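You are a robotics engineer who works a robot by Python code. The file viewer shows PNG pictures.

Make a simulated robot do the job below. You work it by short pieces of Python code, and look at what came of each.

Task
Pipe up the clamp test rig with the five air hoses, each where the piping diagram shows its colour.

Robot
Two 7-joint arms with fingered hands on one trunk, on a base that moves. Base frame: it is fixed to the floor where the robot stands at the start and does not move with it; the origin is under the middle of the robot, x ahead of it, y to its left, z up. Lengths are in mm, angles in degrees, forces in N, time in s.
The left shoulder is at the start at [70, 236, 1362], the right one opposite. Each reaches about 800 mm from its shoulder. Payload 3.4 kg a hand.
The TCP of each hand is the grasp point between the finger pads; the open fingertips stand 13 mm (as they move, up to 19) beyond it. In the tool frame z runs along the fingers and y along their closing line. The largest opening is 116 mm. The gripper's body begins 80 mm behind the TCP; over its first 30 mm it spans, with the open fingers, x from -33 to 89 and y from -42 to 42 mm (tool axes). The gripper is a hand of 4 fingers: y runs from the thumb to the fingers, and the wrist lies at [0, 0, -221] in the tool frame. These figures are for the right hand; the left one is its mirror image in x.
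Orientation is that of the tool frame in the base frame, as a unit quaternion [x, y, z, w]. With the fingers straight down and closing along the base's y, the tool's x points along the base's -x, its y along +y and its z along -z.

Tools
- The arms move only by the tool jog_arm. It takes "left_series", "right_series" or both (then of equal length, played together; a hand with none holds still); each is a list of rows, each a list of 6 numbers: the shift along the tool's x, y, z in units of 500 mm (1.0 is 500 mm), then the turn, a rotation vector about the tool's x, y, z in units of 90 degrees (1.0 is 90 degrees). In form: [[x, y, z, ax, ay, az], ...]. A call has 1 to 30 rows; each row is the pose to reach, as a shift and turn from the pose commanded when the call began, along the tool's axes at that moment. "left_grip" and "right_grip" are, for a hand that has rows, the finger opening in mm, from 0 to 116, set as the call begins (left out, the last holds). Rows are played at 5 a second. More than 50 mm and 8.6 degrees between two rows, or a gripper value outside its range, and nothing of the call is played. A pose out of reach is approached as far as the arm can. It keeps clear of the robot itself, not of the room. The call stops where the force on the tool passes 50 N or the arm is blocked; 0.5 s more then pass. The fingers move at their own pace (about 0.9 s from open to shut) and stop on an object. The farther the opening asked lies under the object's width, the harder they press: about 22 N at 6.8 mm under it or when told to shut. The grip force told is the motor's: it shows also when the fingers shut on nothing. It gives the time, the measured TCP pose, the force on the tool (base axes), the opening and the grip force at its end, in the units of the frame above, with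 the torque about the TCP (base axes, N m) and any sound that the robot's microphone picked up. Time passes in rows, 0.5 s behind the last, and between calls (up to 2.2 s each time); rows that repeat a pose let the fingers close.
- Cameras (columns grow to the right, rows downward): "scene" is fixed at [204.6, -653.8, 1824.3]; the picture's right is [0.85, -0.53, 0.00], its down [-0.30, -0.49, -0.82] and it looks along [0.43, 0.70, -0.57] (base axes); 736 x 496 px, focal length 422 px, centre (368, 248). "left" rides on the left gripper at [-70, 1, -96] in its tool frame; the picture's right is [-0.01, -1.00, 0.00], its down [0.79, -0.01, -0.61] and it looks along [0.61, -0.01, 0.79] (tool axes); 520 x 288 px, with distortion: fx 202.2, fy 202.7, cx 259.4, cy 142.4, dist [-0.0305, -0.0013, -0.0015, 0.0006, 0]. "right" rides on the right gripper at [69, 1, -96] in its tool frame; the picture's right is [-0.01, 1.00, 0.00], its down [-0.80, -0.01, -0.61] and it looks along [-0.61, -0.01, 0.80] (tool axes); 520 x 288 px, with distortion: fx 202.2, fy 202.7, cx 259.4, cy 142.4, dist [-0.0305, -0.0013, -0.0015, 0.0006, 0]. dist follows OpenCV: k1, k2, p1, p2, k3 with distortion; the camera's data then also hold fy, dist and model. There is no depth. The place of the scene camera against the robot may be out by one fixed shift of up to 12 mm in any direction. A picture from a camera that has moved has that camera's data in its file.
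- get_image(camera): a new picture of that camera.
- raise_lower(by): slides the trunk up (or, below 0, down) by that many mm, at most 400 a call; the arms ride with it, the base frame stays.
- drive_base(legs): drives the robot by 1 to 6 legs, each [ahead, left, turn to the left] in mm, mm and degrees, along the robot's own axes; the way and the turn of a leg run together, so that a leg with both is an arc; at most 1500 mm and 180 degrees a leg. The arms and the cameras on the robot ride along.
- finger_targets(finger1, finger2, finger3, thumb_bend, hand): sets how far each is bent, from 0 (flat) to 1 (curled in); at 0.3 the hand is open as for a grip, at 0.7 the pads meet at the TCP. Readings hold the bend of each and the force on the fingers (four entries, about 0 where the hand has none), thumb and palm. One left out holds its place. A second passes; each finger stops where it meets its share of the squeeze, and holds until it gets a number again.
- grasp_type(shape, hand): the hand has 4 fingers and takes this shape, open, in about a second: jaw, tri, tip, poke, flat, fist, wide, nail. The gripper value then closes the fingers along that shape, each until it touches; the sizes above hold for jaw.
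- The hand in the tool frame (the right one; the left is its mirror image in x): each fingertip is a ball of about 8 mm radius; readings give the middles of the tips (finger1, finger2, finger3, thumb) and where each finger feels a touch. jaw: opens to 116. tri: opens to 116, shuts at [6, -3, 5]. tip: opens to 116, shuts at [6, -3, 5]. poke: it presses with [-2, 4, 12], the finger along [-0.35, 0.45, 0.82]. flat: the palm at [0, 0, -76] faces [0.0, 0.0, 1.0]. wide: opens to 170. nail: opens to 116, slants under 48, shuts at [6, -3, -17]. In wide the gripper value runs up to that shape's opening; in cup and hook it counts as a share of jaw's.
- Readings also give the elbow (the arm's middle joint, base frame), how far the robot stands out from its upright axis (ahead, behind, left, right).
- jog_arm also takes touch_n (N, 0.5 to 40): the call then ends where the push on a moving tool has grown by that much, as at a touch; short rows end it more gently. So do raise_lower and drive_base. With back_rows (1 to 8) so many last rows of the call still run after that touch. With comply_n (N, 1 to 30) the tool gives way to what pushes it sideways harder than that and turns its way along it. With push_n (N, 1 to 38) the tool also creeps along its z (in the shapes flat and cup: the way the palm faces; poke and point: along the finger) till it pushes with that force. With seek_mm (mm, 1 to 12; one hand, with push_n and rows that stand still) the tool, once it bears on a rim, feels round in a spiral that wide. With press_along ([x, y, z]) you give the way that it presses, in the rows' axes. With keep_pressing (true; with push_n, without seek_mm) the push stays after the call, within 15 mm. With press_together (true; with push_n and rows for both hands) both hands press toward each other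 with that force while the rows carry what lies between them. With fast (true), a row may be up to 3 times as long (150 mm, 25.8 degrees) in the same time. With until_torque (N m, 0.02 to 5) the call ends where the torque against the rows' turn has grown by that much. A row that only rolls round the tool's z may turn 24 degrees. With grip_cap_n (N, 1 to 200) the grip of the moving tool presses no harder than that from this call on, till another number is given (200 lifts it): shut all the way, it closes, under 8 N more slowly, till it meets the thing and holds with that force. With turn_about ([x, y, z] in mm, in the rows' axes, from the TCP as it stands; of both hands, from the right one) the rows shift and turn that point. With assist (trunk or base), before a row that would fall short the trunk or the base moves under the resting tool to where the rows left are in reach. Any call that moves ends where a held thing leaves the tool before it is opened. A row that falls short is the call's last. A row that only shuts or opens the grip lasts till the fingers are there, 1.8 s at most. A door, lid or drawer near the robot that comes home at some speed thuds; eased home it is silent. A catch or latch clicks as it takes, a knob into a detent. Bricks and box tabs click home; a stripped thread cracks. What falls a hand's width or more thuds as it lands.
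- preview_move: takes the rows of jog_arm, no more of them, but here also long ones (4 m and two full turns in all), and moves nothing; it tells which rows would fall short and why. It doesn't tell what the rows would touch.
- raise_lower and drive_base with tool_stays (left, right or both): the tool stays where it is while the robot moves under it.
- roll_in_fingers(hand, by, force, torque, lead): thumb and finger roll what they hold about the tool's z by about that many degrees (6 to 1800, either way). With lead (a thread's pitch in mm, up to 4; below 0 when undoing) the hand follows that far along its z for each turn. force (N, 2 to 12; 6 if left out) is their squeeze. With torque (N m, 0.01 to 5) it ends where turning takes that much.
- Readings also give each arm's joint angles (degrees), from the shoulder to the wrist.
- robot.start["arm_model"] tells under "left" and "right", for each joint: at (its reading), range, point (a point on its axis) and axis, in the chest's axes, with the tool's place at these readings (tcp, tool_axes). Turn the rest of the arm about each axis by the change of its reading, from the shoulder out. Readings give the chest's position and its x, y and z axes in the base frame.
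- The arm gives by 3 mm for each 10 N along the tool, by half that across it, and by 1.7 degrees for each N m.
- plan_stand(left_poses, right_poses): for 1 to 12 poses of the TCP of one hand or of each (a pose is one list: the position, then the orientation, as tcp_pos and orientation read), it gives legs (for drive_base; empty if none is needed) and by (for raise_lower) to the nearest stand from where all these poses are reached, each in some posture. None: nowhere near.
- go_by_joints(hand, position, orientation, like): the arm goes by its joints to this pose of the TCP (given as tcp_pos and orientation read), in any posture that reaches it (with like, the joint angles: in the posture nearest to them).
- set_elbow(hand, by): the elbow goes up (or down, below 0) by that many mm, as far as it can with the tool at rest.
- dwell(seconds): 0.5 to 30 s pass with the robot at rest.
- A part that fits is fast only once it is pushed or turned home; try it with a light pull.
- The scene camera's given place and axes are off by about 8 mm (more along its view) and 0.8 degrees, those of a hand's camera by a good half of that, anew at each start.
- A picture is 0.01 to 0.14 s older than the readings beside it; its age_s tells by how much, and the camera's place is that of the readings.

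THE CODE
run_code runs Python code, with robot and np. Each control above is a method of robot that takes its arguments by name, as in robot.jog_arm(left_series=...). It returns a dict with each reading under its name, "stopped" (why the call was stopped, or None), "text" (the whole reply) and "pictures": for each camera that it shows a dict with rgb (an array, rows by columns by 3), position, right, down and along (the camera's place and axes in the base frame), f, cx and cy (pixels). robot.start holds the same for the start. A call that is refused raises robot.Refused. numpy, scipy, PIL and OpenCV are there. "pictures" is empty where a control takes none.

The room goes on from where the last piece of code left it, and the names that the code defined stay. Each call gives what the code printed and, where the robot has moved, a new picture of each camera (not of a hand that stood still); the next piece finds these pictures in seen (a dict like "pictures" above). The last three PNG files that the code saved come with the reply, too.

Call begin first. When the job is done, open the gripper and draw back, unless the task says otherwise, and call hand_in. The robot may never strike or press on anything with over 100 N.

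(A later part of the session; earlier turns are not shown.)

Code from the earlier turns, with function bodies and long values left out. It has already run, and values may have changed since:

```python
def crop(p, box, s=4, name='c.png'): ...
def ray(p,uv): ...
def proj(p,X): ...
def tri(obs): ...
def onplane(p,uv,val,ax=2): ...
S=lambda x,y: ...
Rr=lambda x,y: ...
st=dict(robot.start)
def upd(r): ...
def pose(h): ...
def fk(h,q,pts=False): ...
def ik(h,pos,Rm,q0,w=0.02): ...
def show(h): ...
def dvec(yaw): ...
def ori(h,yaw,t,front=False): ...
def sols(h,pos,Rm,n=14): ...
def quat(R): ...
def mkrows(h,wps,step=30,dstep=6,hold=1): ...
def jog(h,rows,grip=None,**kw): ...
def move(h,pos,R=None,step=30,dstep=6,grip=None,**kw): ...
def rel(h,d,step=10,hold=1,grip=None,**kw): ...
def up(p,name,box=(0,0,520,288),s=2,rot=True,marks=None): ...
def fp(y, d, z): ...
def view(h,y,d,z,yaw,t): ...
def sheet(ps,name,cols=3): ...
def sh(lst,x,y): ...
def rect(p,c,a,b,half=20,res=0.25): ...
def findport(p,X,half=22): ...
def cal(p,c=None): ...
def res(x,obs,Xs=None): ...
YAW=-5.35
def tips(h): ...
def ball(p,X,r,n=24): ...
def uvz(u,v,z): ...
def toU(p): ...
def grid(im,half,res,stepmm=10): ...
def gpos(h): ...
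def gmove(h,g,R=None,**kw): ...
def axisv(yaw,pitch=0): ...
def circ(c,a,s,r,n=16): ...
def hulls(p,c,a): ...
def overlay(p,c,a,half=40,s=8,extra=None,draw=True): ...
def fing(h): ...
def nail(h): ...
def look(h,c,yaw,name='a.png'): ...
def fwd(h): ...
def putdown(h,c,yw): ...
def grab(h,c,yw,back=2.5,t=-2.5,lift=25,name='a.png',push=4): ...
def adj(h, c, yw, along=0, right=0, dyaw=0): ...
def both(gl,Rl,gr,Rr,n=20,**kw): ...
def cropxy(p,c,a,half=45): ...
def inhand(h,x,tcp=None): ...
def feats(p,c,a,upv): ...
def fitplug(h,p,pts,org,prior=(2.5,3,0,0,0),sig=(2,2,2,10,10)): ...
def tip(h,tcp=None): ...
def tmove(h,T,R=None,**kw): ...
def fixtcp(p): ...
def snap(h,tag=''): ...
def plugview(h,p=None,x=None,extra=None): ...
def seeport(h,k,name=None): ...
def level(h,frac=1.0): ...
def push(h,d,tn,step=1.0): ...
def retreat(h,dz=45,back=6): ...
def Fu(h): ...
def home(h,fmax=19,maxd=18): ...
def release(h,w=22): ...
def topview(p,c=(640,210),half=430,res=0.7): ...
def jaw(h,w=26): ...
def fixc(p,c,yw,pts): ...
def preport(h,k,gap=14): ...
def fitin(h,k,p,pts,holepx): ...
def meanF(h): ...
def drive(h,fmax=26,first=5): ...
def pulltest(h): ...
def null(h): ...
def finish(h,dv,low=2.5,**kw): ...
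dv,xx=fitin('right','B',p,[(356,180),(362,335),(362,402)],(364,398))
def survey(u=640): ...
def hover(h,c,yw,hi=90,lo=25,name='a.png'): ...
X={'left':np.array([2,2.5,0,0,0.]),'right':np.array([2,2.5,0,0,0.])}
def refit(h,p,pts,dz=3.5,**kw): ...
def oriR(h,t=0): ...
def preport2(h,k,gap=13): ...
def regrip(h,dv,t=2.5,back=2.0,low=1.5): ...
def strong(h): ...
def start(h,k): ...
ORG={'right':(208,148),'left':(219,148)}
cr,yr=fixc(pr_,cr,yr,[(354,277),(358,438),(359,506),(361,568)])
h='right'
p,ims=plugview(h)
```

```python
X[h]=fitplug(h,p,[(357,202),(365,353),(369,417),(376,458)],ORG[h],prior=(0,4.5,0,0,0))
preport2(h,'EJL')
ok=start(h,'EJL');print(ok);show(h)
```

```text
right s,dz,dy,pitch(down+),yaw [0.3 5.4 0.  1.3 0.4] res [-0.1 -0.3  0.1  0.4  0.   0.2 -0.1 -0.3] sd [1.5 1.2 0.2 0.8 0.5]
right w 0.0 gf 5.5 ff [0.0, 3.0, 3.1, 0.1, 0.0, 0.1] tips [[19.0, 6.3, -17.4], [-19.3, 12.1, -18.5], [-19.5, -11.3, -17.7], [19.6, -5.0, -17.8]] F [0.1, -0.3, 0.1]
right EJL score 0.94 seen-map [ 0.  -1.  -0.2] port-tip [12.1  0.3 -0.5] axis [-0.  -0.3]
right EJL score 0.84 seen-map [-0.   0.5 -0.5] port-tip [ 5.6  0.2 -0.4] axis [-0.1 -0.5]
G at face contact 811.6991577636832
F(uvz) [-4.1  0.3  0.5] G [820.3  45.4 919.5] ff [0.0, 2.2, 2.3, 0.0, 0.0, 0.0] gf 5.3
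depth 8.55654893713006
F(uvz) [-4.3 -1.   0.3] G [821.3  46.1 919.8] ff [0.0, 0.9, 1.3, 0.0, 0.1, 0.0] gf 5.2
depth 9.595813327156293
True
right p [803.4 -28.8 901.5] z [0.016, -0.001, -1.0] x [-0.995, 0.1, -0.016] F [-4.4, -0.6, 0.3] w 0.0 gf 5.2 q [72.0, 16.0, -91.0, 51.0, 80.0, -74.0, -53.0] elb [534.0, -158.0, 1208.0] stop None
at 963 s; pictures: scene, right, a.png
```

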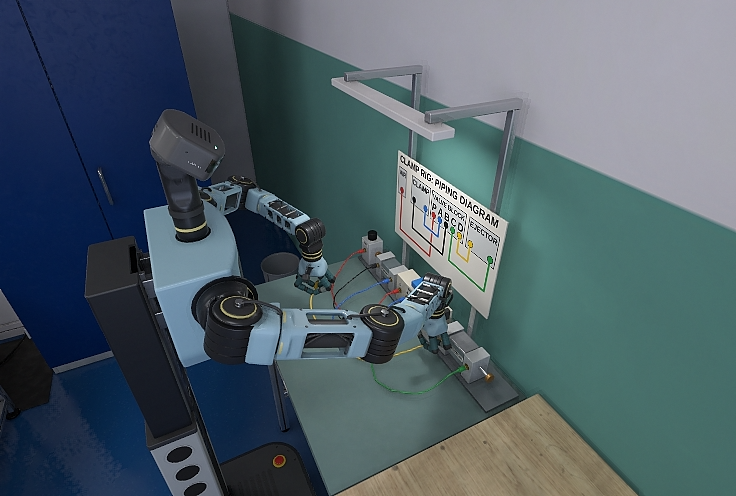

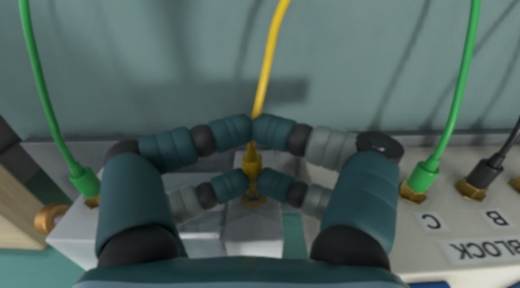

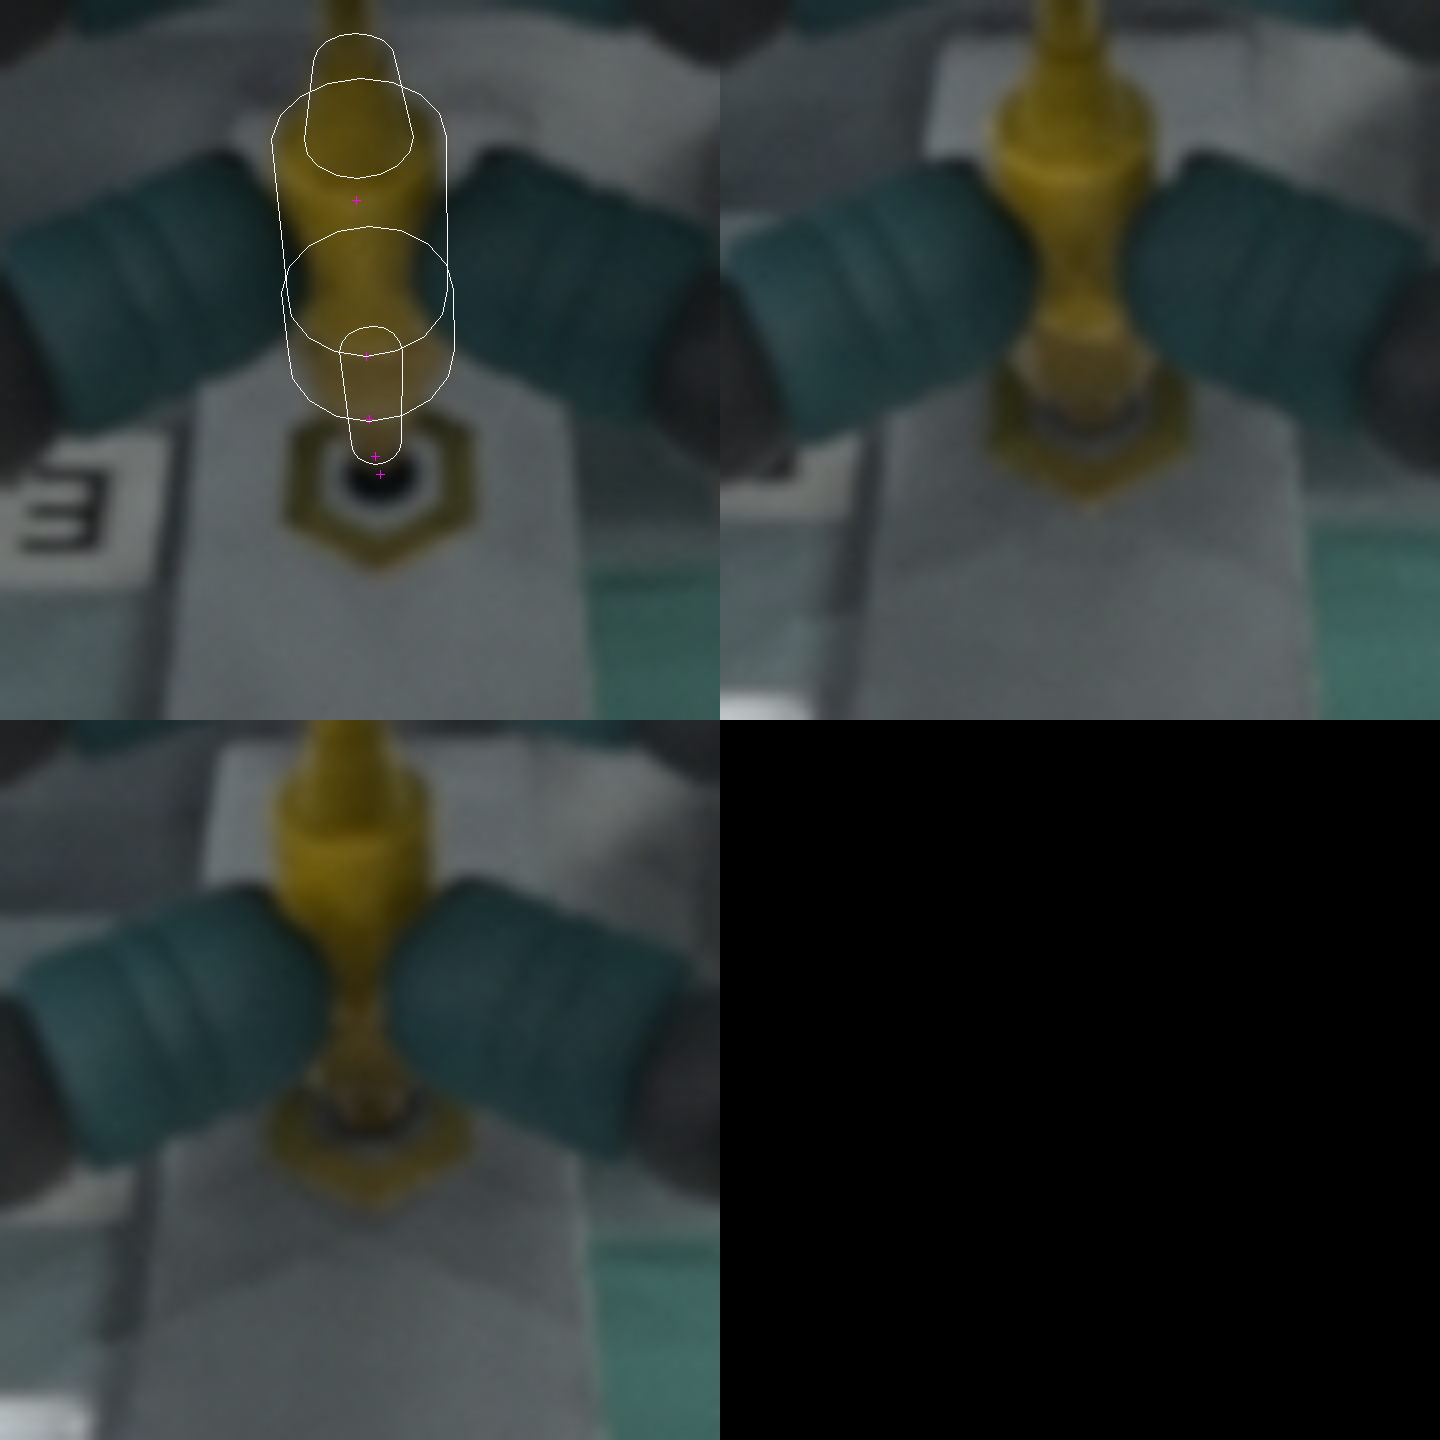

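```python
jog(h,[[0]*6]*4,grip=20);fing(h);print(toU(gpos(h)))
p,ims=plugview(h);sheet(ims,'a.png',2)
```

```text
right w 20.2 gf 0.0 ff [0.1, 0.1, 0.1, 0.0, 0.1, 0.1] tips [[19.3, 17.9, -17.1], [-19.2, 18.0, -17.6], [-19.4, -18.0, -18.4], [19.2, -18.5, -17.2]] F [0.6, -0.2, -0.2]
[821.4  46.2 920.1]
at 965 s; pictures: scene, right, a.png
```

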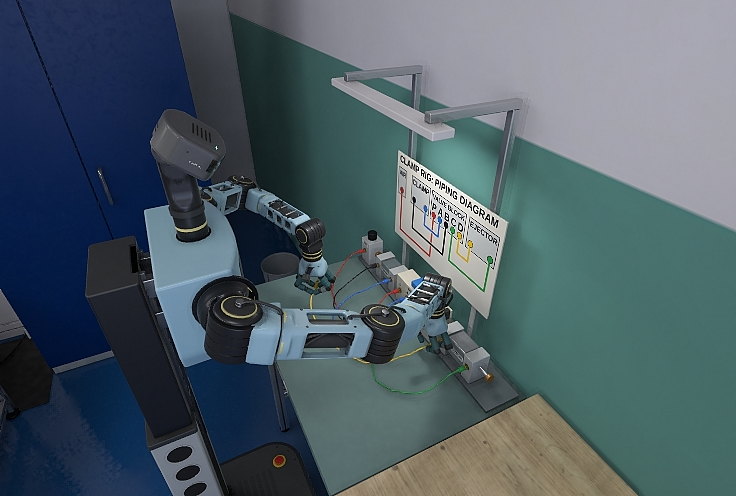

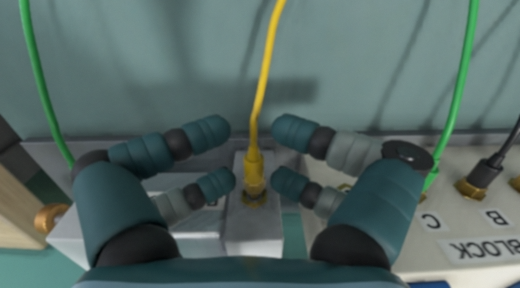

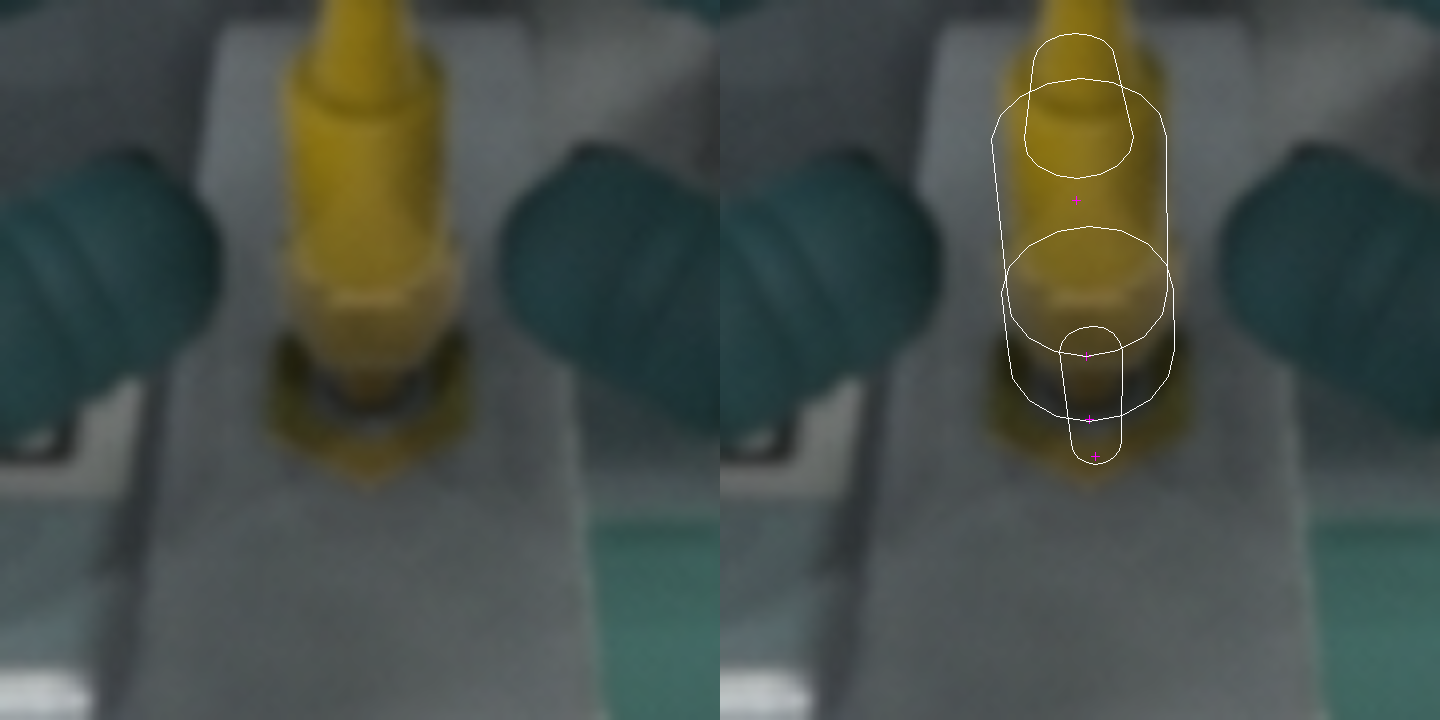

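```python
dv,xx=fitin(h,'EJL',p,[(362,126),(366,292),(368,364),(368,400)],(367,383));print(toU(gpos(h))+dv)
```

```text
Traceback (most recent call last):
  File "code122", line 1, in <module>
    dv,xx=fitin(h,'EJL',p,[(362,126),(366,292),(368,364),(368,400)],(367,383));print(toU(gpos(h))+dv)
          ~~~~~^^^^^^^^^^^^^^^^^^^^^^^^^^^^^^^^^^^^^^^^^^^^^^^^^^^^^^^^^^^^^^^
  File "code66", line 7, in fitin
    s=least_squares(lambda x:(feats(p,*pz(x))[:3]-uv).ravel(),[5,0,0]);c,a,u=pz(s.x)
  File "code66", line 7, in <lambda>
    s=least_squares(lambda x:(feats(p,*pz(x))[:3]-uv).ravel(),[5,0,0]);c,a,u=pz(s.x)
                              ~~~~~~~~~~~~~~~~~~~^~~
ValueError: operands could not be broadcast together with shapes (3,2) (4,2)
at 965 s; pictures: none, as the robot has not moved
```

```python
dv,xx=fitin(h,'EJL',p,[(362,126),(366,292),(368,364)],(367,383));print(toU(gpos(h))+dv)
```

```text
depth,pitch,yaw [ 1.8  0.8 -2.1] res [ 0.2 -0.1 -0.2  0.3 -0.4 -0.2] hole-map [ 0.  -0.5 -0.7] sleeve-G [-5.2  0.5 -7.1]
[816.2  46.6 913. ]
at 965 s; pictures: none, as the robot has not moved
```

```python
i0=regrip(h,(dv[0],dv[1]-0.3,dv[2]-0.5),low=2.5)
jog(h,[[0]*6]*4,grip=0);fing(h);print(st.get(h+'_touch'))
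i1=plugview(h)[1][0];sheet([i0,i1],'a.png',2)
```

```text
G [815.2  45.8 909.4] want [814.2  46.3 910. ]
right w 0.0 gf 22.2 ff [0.0, 19.2, 19.2, 0.1, 0.0, 0.1] tips [[18.8, 6.9, -16.8], [-19.0, 11.1, -18.2], [-18.9, -11.7, -18.0], [19.0, -4.6, -17.5]] F [0.0, -0.1, -0.1]
[None, [-18.9, 6.8, -18.9], [-19.4, -5.7, -19.6], None]
at 969 s; pictures: scene, right, a.png
```

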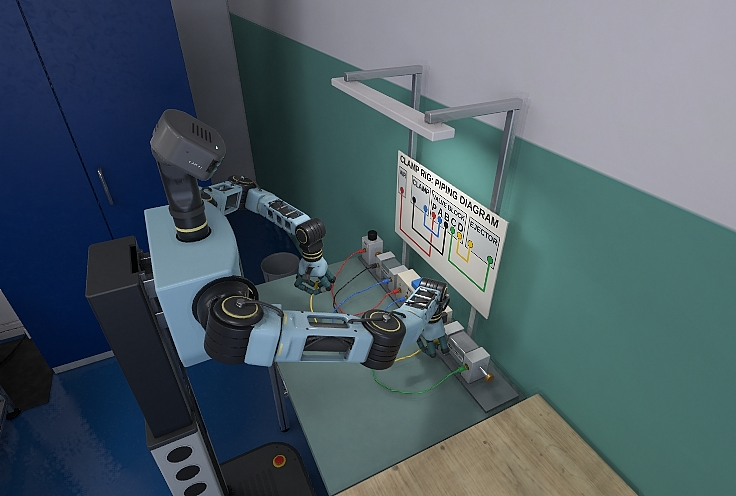

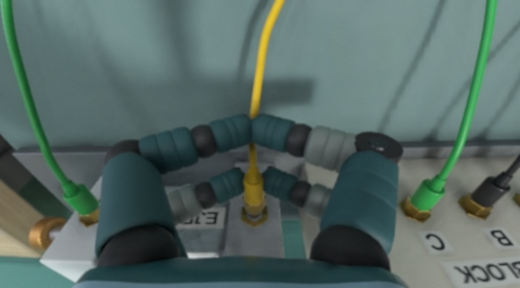

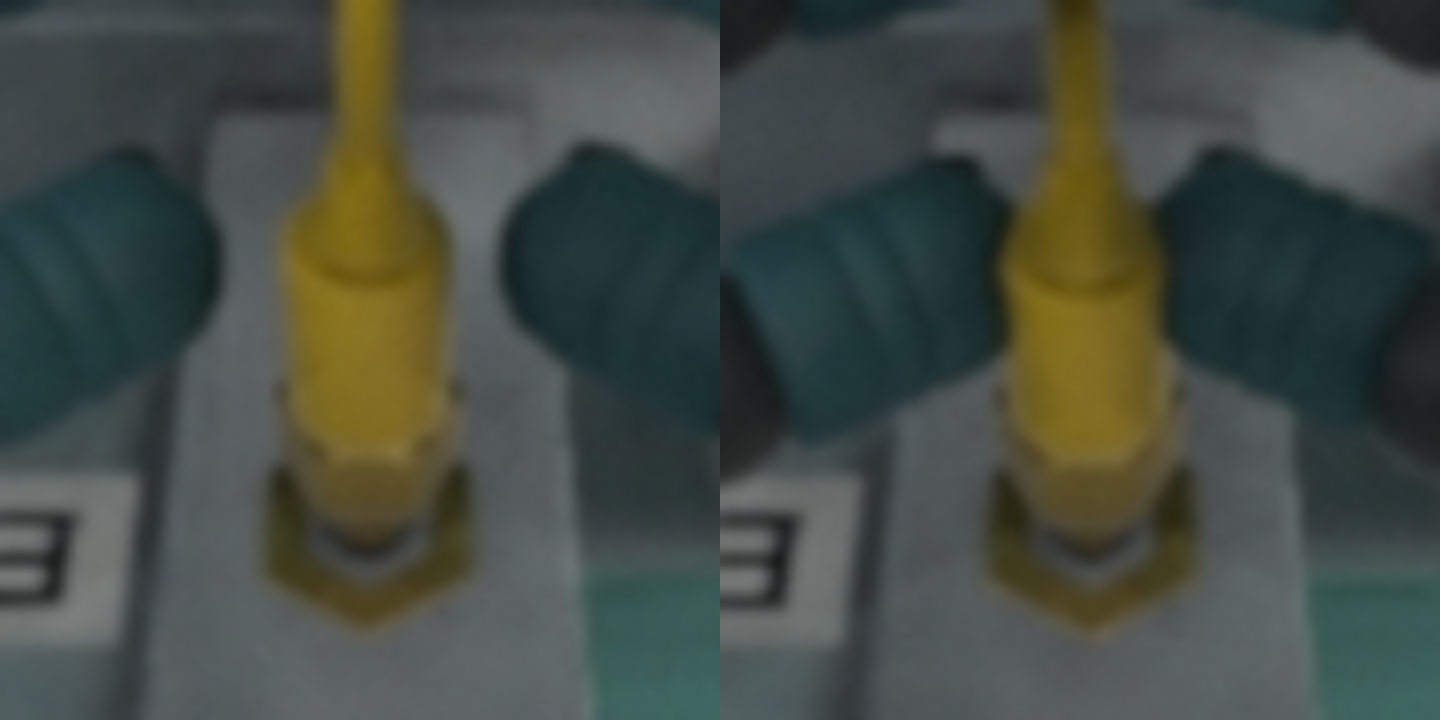

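```python
null(h);ok=drive(h,fmax=19,first=4);i1=plugview(h)[1][0];ims=[i1]
if ok: ims.append(pulltest(h))
sheet(ims,'a.png',2);fing('left')
```

```text
meanF [0.6 0.1 0. ] T [0.0, 0.01, -0.03] G [815.3  45.6 909.2]
F(uvz) [-4.3  0.7 -0.6] G [818.6  45.6 907.6] ff [0.0, 19.5, 19.2, 0.0, 0.0, 0.0] gf 21.3
F(uvz) [-7.  -0.5 -0.9] G [817.9  46.4 908.1] ff [0.0, 19.3, 19.8, 0.0, 0.0, 0.1] gf 21.9
F(uvz) [-10.   -1.   -0.9] G [819.8  45.9 908.5] ff [0.0, 19.3, 20.5, 0.0, 0.0, 0.0] gf 22.0
F(uvz) [-15.1  -0.6  -0.5] G [820.6  45.2 909.3] ff [0.1, 19.6, 20.4, 0.1, 0.0, 0.0] gf 21.7
F(uvz) [-13.4  -0.3  -0.2] G [823.3  45.5 909.8] ff [0.0, 19.6, 20.7, 0.0, 0.1, 0.1] gf 22.1
  >> heard: snap
F(uvz) [-12.9  -0.7   1.2] G [824.9  46.  910.2] ff [0.1, 19.6, 21.1, 0.1, 0.1, 0.0] gf 22.3
F(uvz) [-17.3  -1.    1. ] G [825.3  45.8 910. ] ff [0.0, 20.1, 21.4, 0.0, 0.1, 0.0] gf 22.4
snap True
F(uvz) [-5.7 -0.7 -0.1] G [824.6  45.7 910.3] ff [0.0, 20.6, 21.1, 0.0, 0.0, 0.0] gf 21.8
F(uvz) [ 7.8 -1.   1.8] G [823.6  46.1 908.7] ff [0.1, 20.5, 21.2, 0.1, 0.1, 0.1] gf 22.0
F(uvz) [ 2.7 -0.5  0.2] G [823.8  46.  908.9] ff [0.0, 20.9, 20.7, 0.0, 0.0, 0.0] gf 22.4
left w 0.0 gf 5.0 ff [0.0, 2.8, 2.5, 0.0, 0.0, 0.0] tips [[-19.3, 7.1, -16.8], [19.5, 11.9, -18.1], [19.0, -11.9, -18.5], [-18.7, -5.5, -16.8]] F [-0.4, -0.6, 0.0]
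at 981 s; pictures: scene, right, a.png
```

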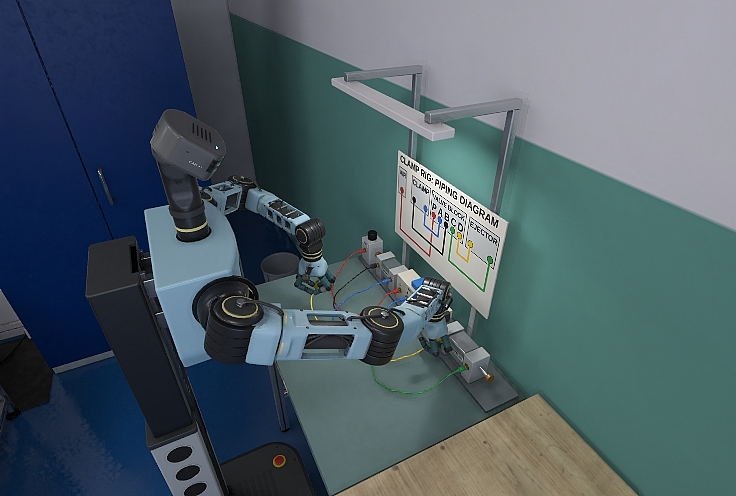

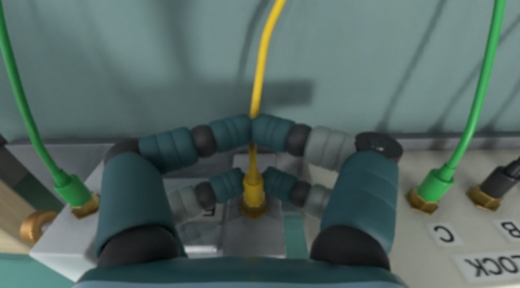

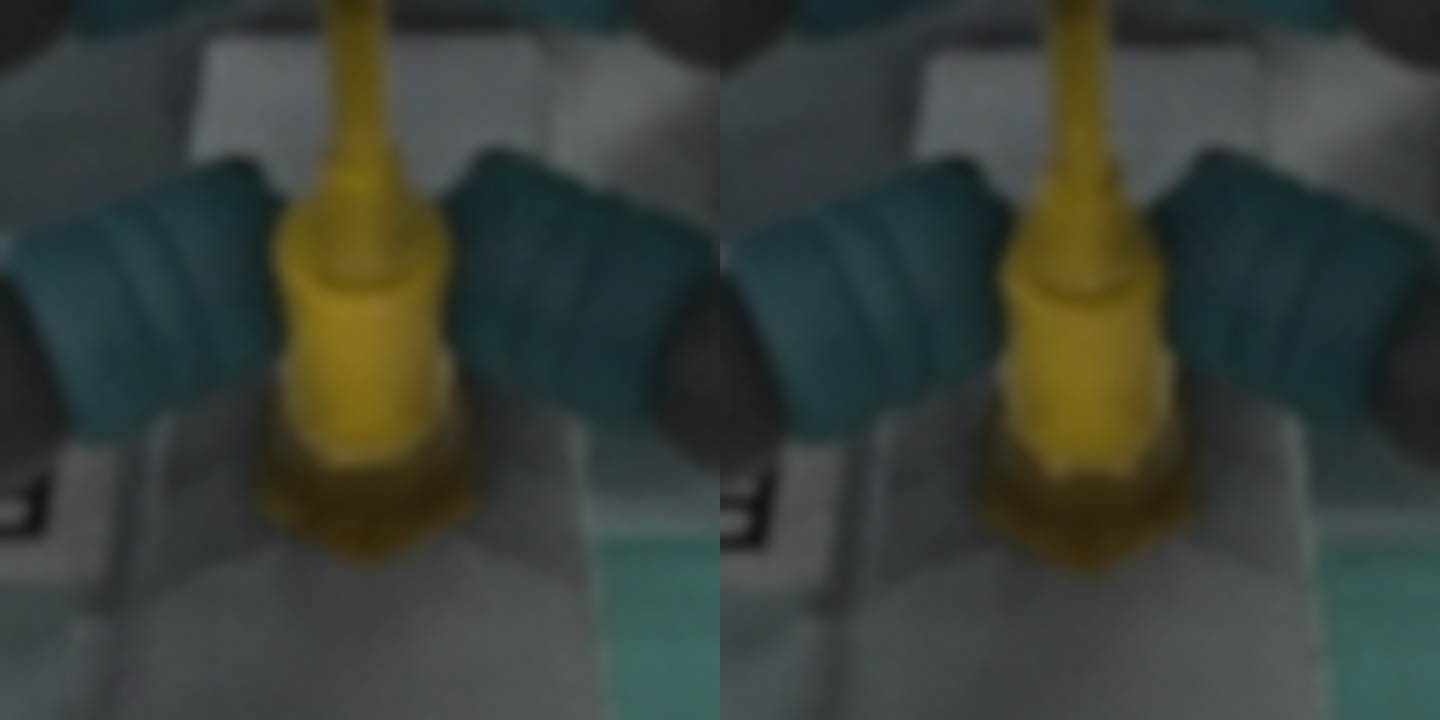

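```python
push(h,1.5,30);r=release('right',20);print(r['stopped'])
gmove('right',uvz(640,-170,1070),ori('right',YAW,-10),step=35)
h='left'
gmove(h,uvz(630,230,975),ori(h,YAW+25,-2),step=20,dstep=5)
gmove(h,uvz(680,120,965),ori(h,YAW,-2),step=18,dstep=5)
fing(h);show(h)
```

```text
F(uvz) [-2.4  1.  -0.1] G [824.1  45.9 908.8] ff [0.0, 20.9, 20.6, 0.0, 0.1, 0.1] gf 22.3
None
left w 0.0 gf 5.6 ff [0.0, 2.7, 2.4, 0.0, 0.0, 0.1] tips [[-19.3, 7.1, -16.8], [19.0, 11.6, -17.7], [19.0, -11.9, -18.5], [-18.7, -5.5, -16.8]] F [0.1, -0.3, 0.7]
left p [668.1  61.  948.4] z [-0.038, 0.004, -0.999] x [0.995, -0.092, -0.038] F [0.1, -0.3, 0.7] w 0.0 gf 5.6 q [71.0, 3.0, -88.0, 74.0, 73.0, -87.0, -19.0] elb [577.0, 351.0, 1201.0] stop None
at 995 s; pictures: scene, right, left
```

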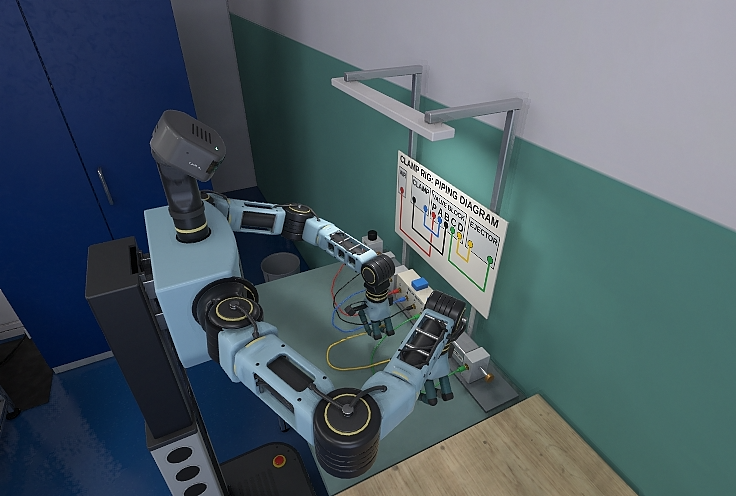

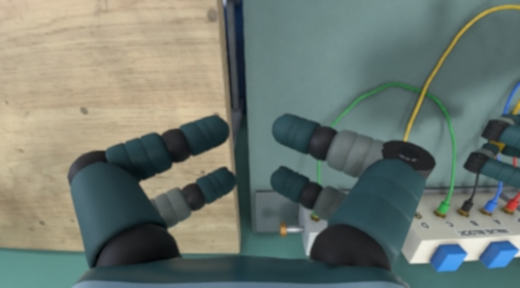

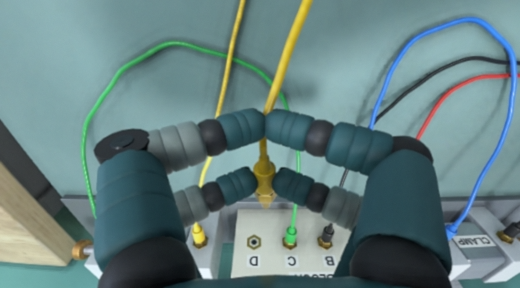

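```python
r=upd(robot.drive_base(legs=[[95,0,0]]));print(r['stopped'],toU(np.array(st['chest position'])),toU(gpos('right')),toU(gpos('left')))
r=gmove(h,uvz(786,113,930),oriR(h,-2),step=10,touch_n=4)
r=gmove(h,uvz(786,113,918),oriR(h,-2),step=6,touch_n=4)
upd(robot.dwell(seconds=1))
show(h);fing(h)
X[h]=np.array([2,5,0,0,2.])
p,ims=plugview(h);sheet(ims,'a.png',2)
```

```text
None [ 315.6  175.4 1289.3] [ 736.9 -167.5 1068.1] [777.9 122.1 964.1]
left p [774.8  39.8 900.4] z [-0.032, 0.007, -0.999] x [0.995, -0.092, -0.032] F [0.0, -0.5, -0.2] w 0.0 gf 5.3 q [67.0, -3.0, -90.0, 62.0, 70.0, -82.0, -24.0] elb [659.0, 317.0, 1183.0] stop None
left w 0.0 gf 5.3 ff [0.0, 2.6, 2.3, 0.1, 0.0, 0.0] tips [[-19.3, 7.1, -16.8], [19.0, 11.6, -17.7], [19.2, -12.0, -18.6], [-18.7, -5.5, -16.8]] F [0.0, -0.5, -0.2]
at 1001 s; pictures: scene, right, left, a.png
```

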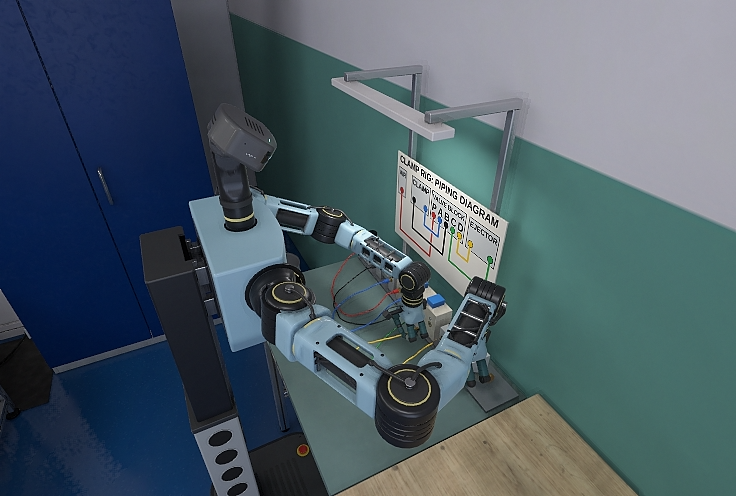

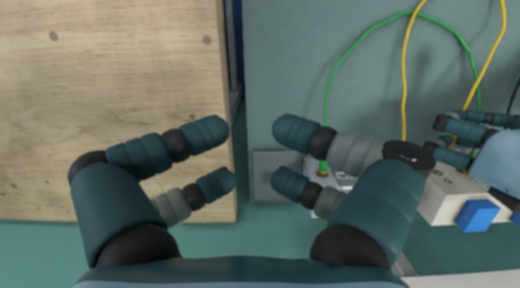

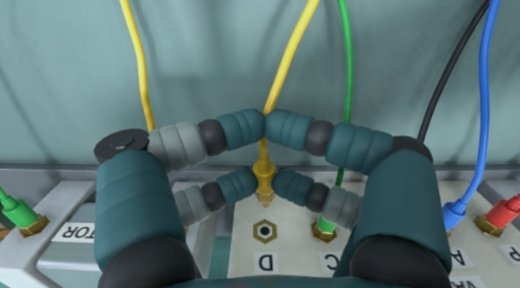

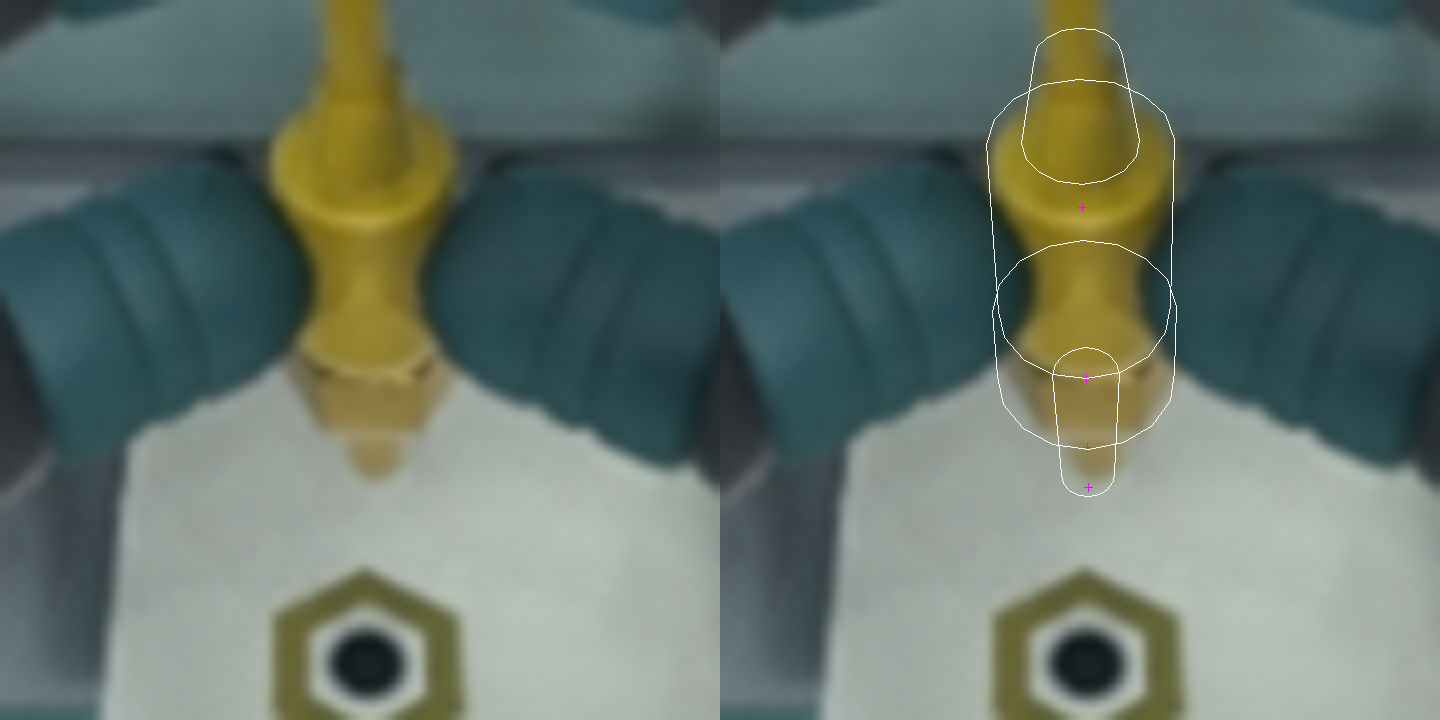

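```python
refit(h,p,[(363,221),(368,375),(372,438),(375,474)],dz=5)
preport2(h,'D');e,ims,p=seeport(h,'D','a.png');show(h);print(toU(gpos(h)))
```

```text
left s,dz,dy,pitch(down+),yaw [2.8 5.3 0.1 3.2 2.8] res [-0.1 -0.2  0.2  0.3  0.   0.3 -0.1 -0.3] sd [1.5 1.2 0.2 0.7 0.5]
left w 0.0 gf 4.9 ff [0.0, 2.1, 2.2, 0.0, 0.0, 0.0] tips [[-19.3, 7.1, -16.8], [19.0, 11.6, -17.7], [19.0, -11.4, -18.6], [-18.7, -5.5, -16.8]] F [0.5, -0.4, -0.8]
left D score 0.95 seen-map [ 0.  -1.  -0.2] port-tip [15.4 -0.8  0.2] axis [ 0.4 -0.7]
left p [785.3  42.6 899.3] z [0.044, 0.005, -0.999] x [0.99, -0.134, 0.043] F [0.5, -0.4, -0.8] w 0.0 gf 4.9 q [67.0, -2.0, -91.0, 65.0, 67.0, -80.0, -24.0] elb [660.0, 319.0, 1184.0] stop None
[796.1 114.7 918.1]
at 1006 s; pictures: scene, left, a.png
```

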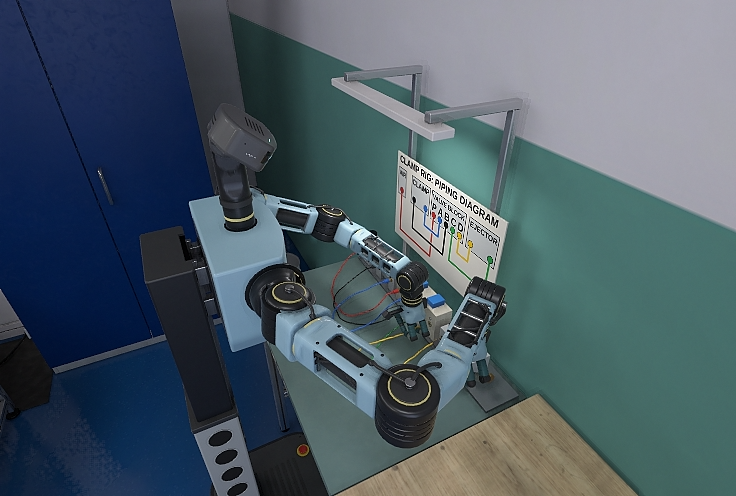

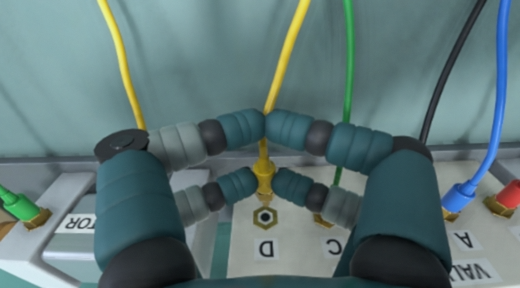

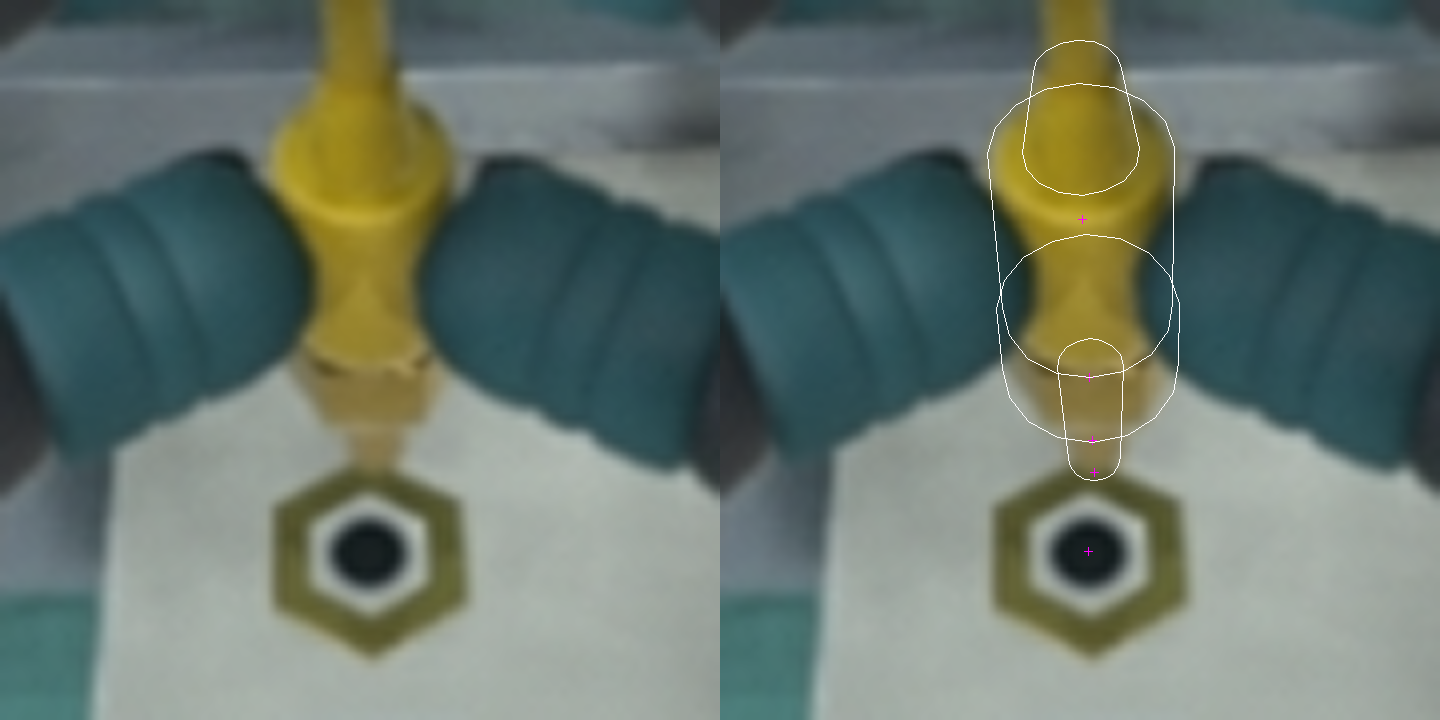

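```python
refit(h,p,[(362,216),(367,370),(371,432),(374,468)],dz=5.5)
ok=start(h,'D');print(ok);fing(h);print(st.get('left_touch'))
```

```text
left s,dz,dy,pitch(down+),yaw [2.8 5.8 0.  3.4 2.8] res [-0.1 -0.2  0.2  0.2  0.   0.3 -0.1 -0.3] sd [1.5 1.2 0.2 0.7 0.5]
left D score 0.96 seen-map [-0. -1.  0.] port-tip [15.5 -0.5  1. ] axis [ 0.4 -1. ]
left D score 0.85 seen-map [ 0.  -0.5 -0.8] port-tip [4.7 0.  0.1] axis [ 0.4 -1. ]
G at face contact 810.9020778838958
F(uvz) [-3.  -0.4 -0.3] G [816.3 114.4 920.9] ff [0.0, 2.3, 2.0, 0.1, 0.0, 0.1] gf 5.4
depth 5.434373452199452
F(uvz) [-6.6  0.5  0.3] G [818.6 113.5 922.8] ff [0.1, 2.3, 2.1, 0.0, 0.0, 0.1] gf 5.0
depth 7.652109318369753
True
left w 0.0 gf 5.0 ff [0.1, 2.3, 2.1, 0.0, 0.0, 0.1] tips [[-19.3, 7.1, -16.8], [19.4, 11.0, -19.2], [19.0, -11.4, -18.6], [-18.7, -5.5, -16.8]] F [-6.5, 1.1, 0.3]
[None, [17.8, 4.4, -16.2], [19.0, -5.3, -16.0], None]
at 1012 s; pictures: scene, left, a.png
```

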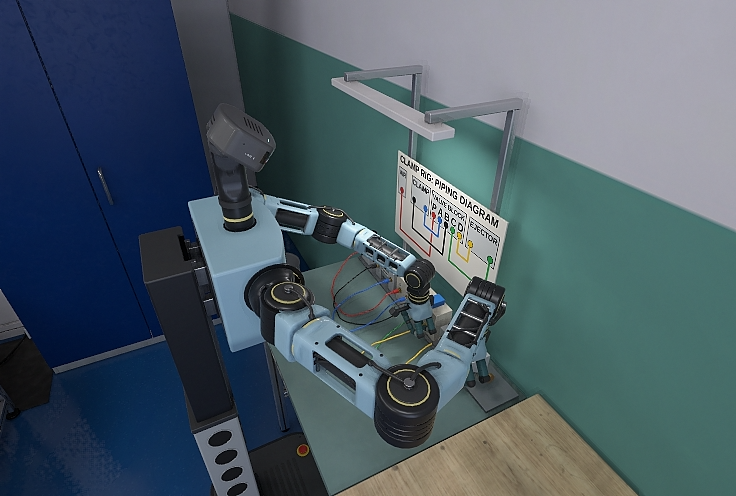

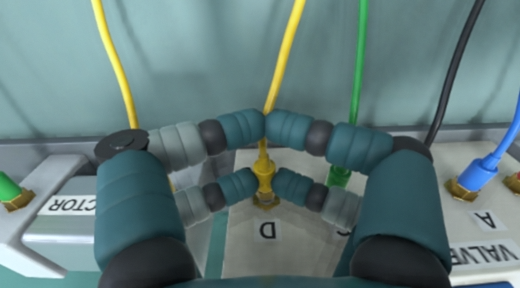

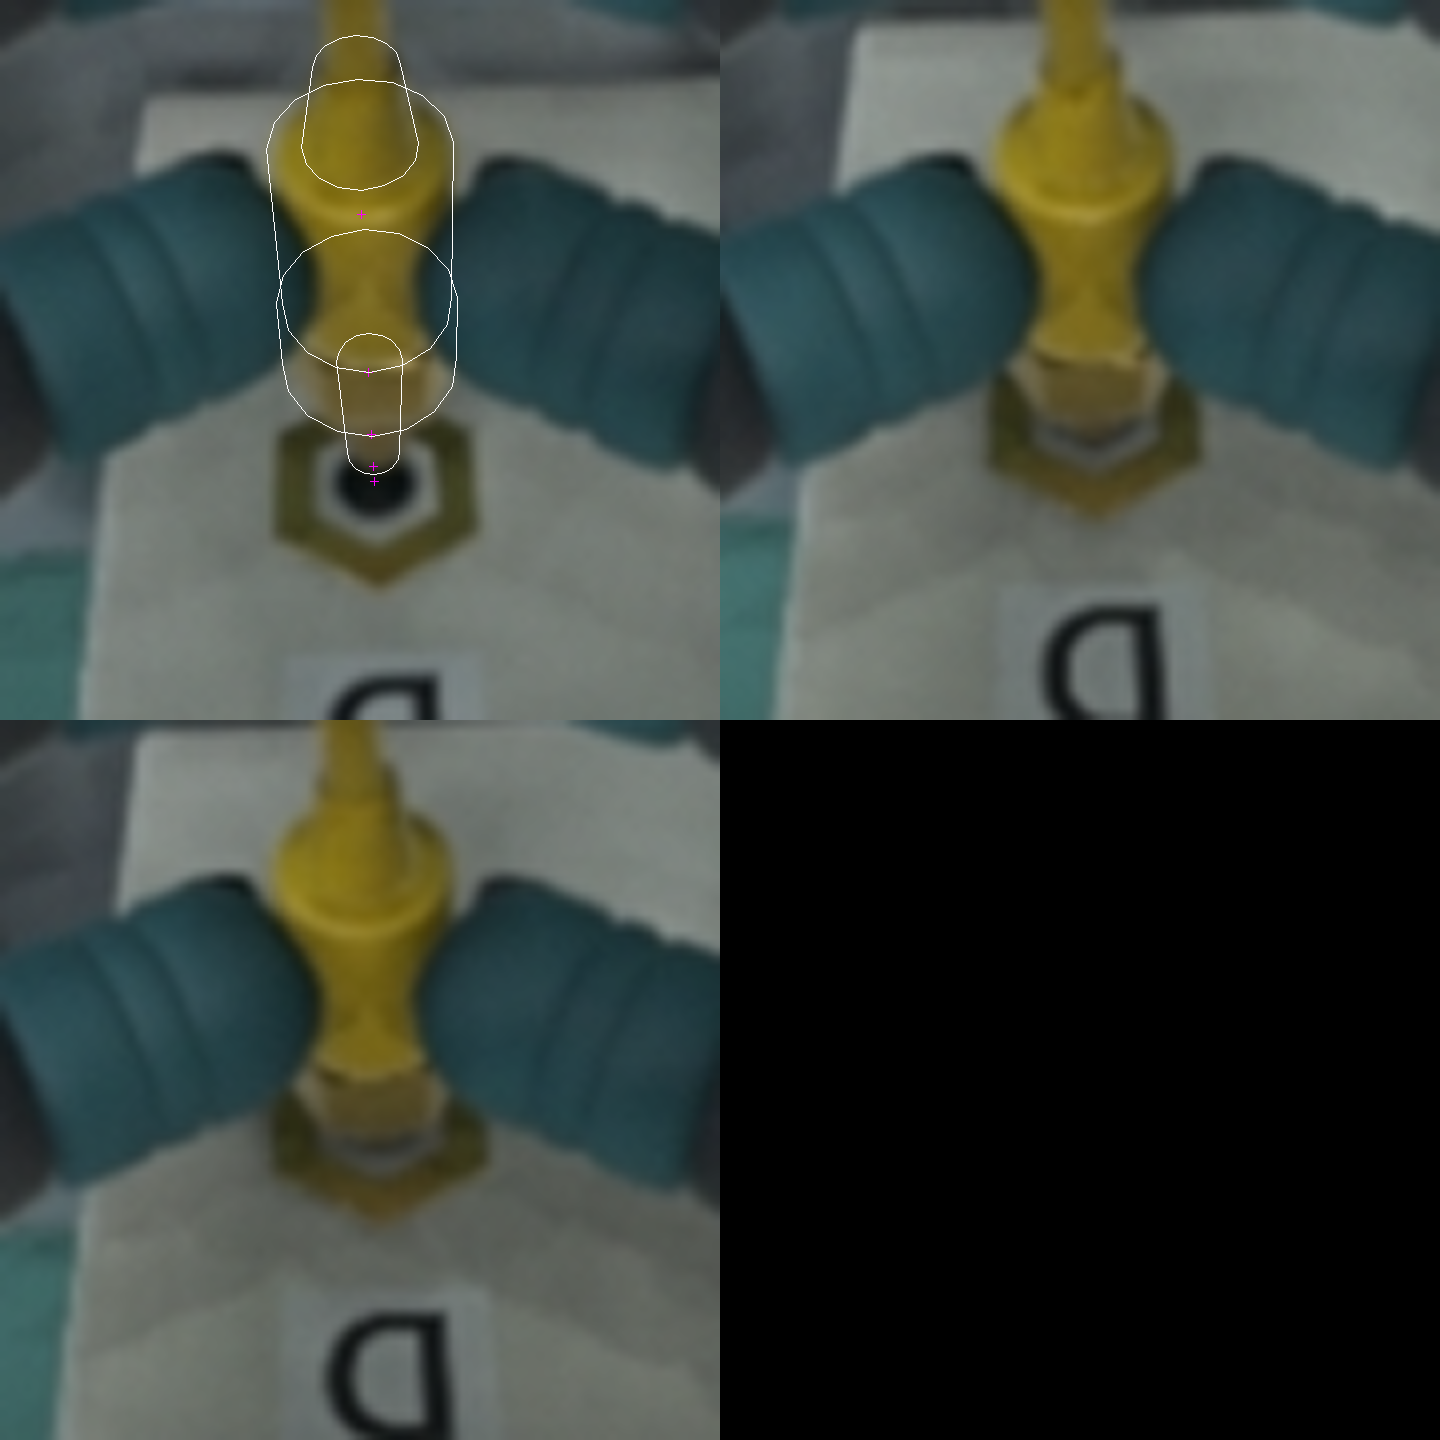

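```python
push(h,-1.0,30)
jog(h,[[0]*6]*4,grip=18);fing(h);print(toU(gpos(h)))
p,ims=plugview(h);sheet(ims,'a.png',2)
```

```text
F(uvz) [-4.4 -0.1  0.6] G [818.5 113.3 922.3] ff [0.1, 2.3, 2.2, 0.0, 0.0, 0.1] gf 5.2
left w 18.1 gf 0.1 ff [0.0, 0.1, 0.0, 0.0, 0.1, 0.0] tips [[-19.1, 16.7, -17.7], [19.0, 17.2, -17.2], [19.2, -17.1, -16.3], [-19.3, -16.9, -17.1]] F [0.3, -0.2, 0.0]
[818.7 111.8 919.5]
at 1015 s; pictures: scene, left, a.png
```

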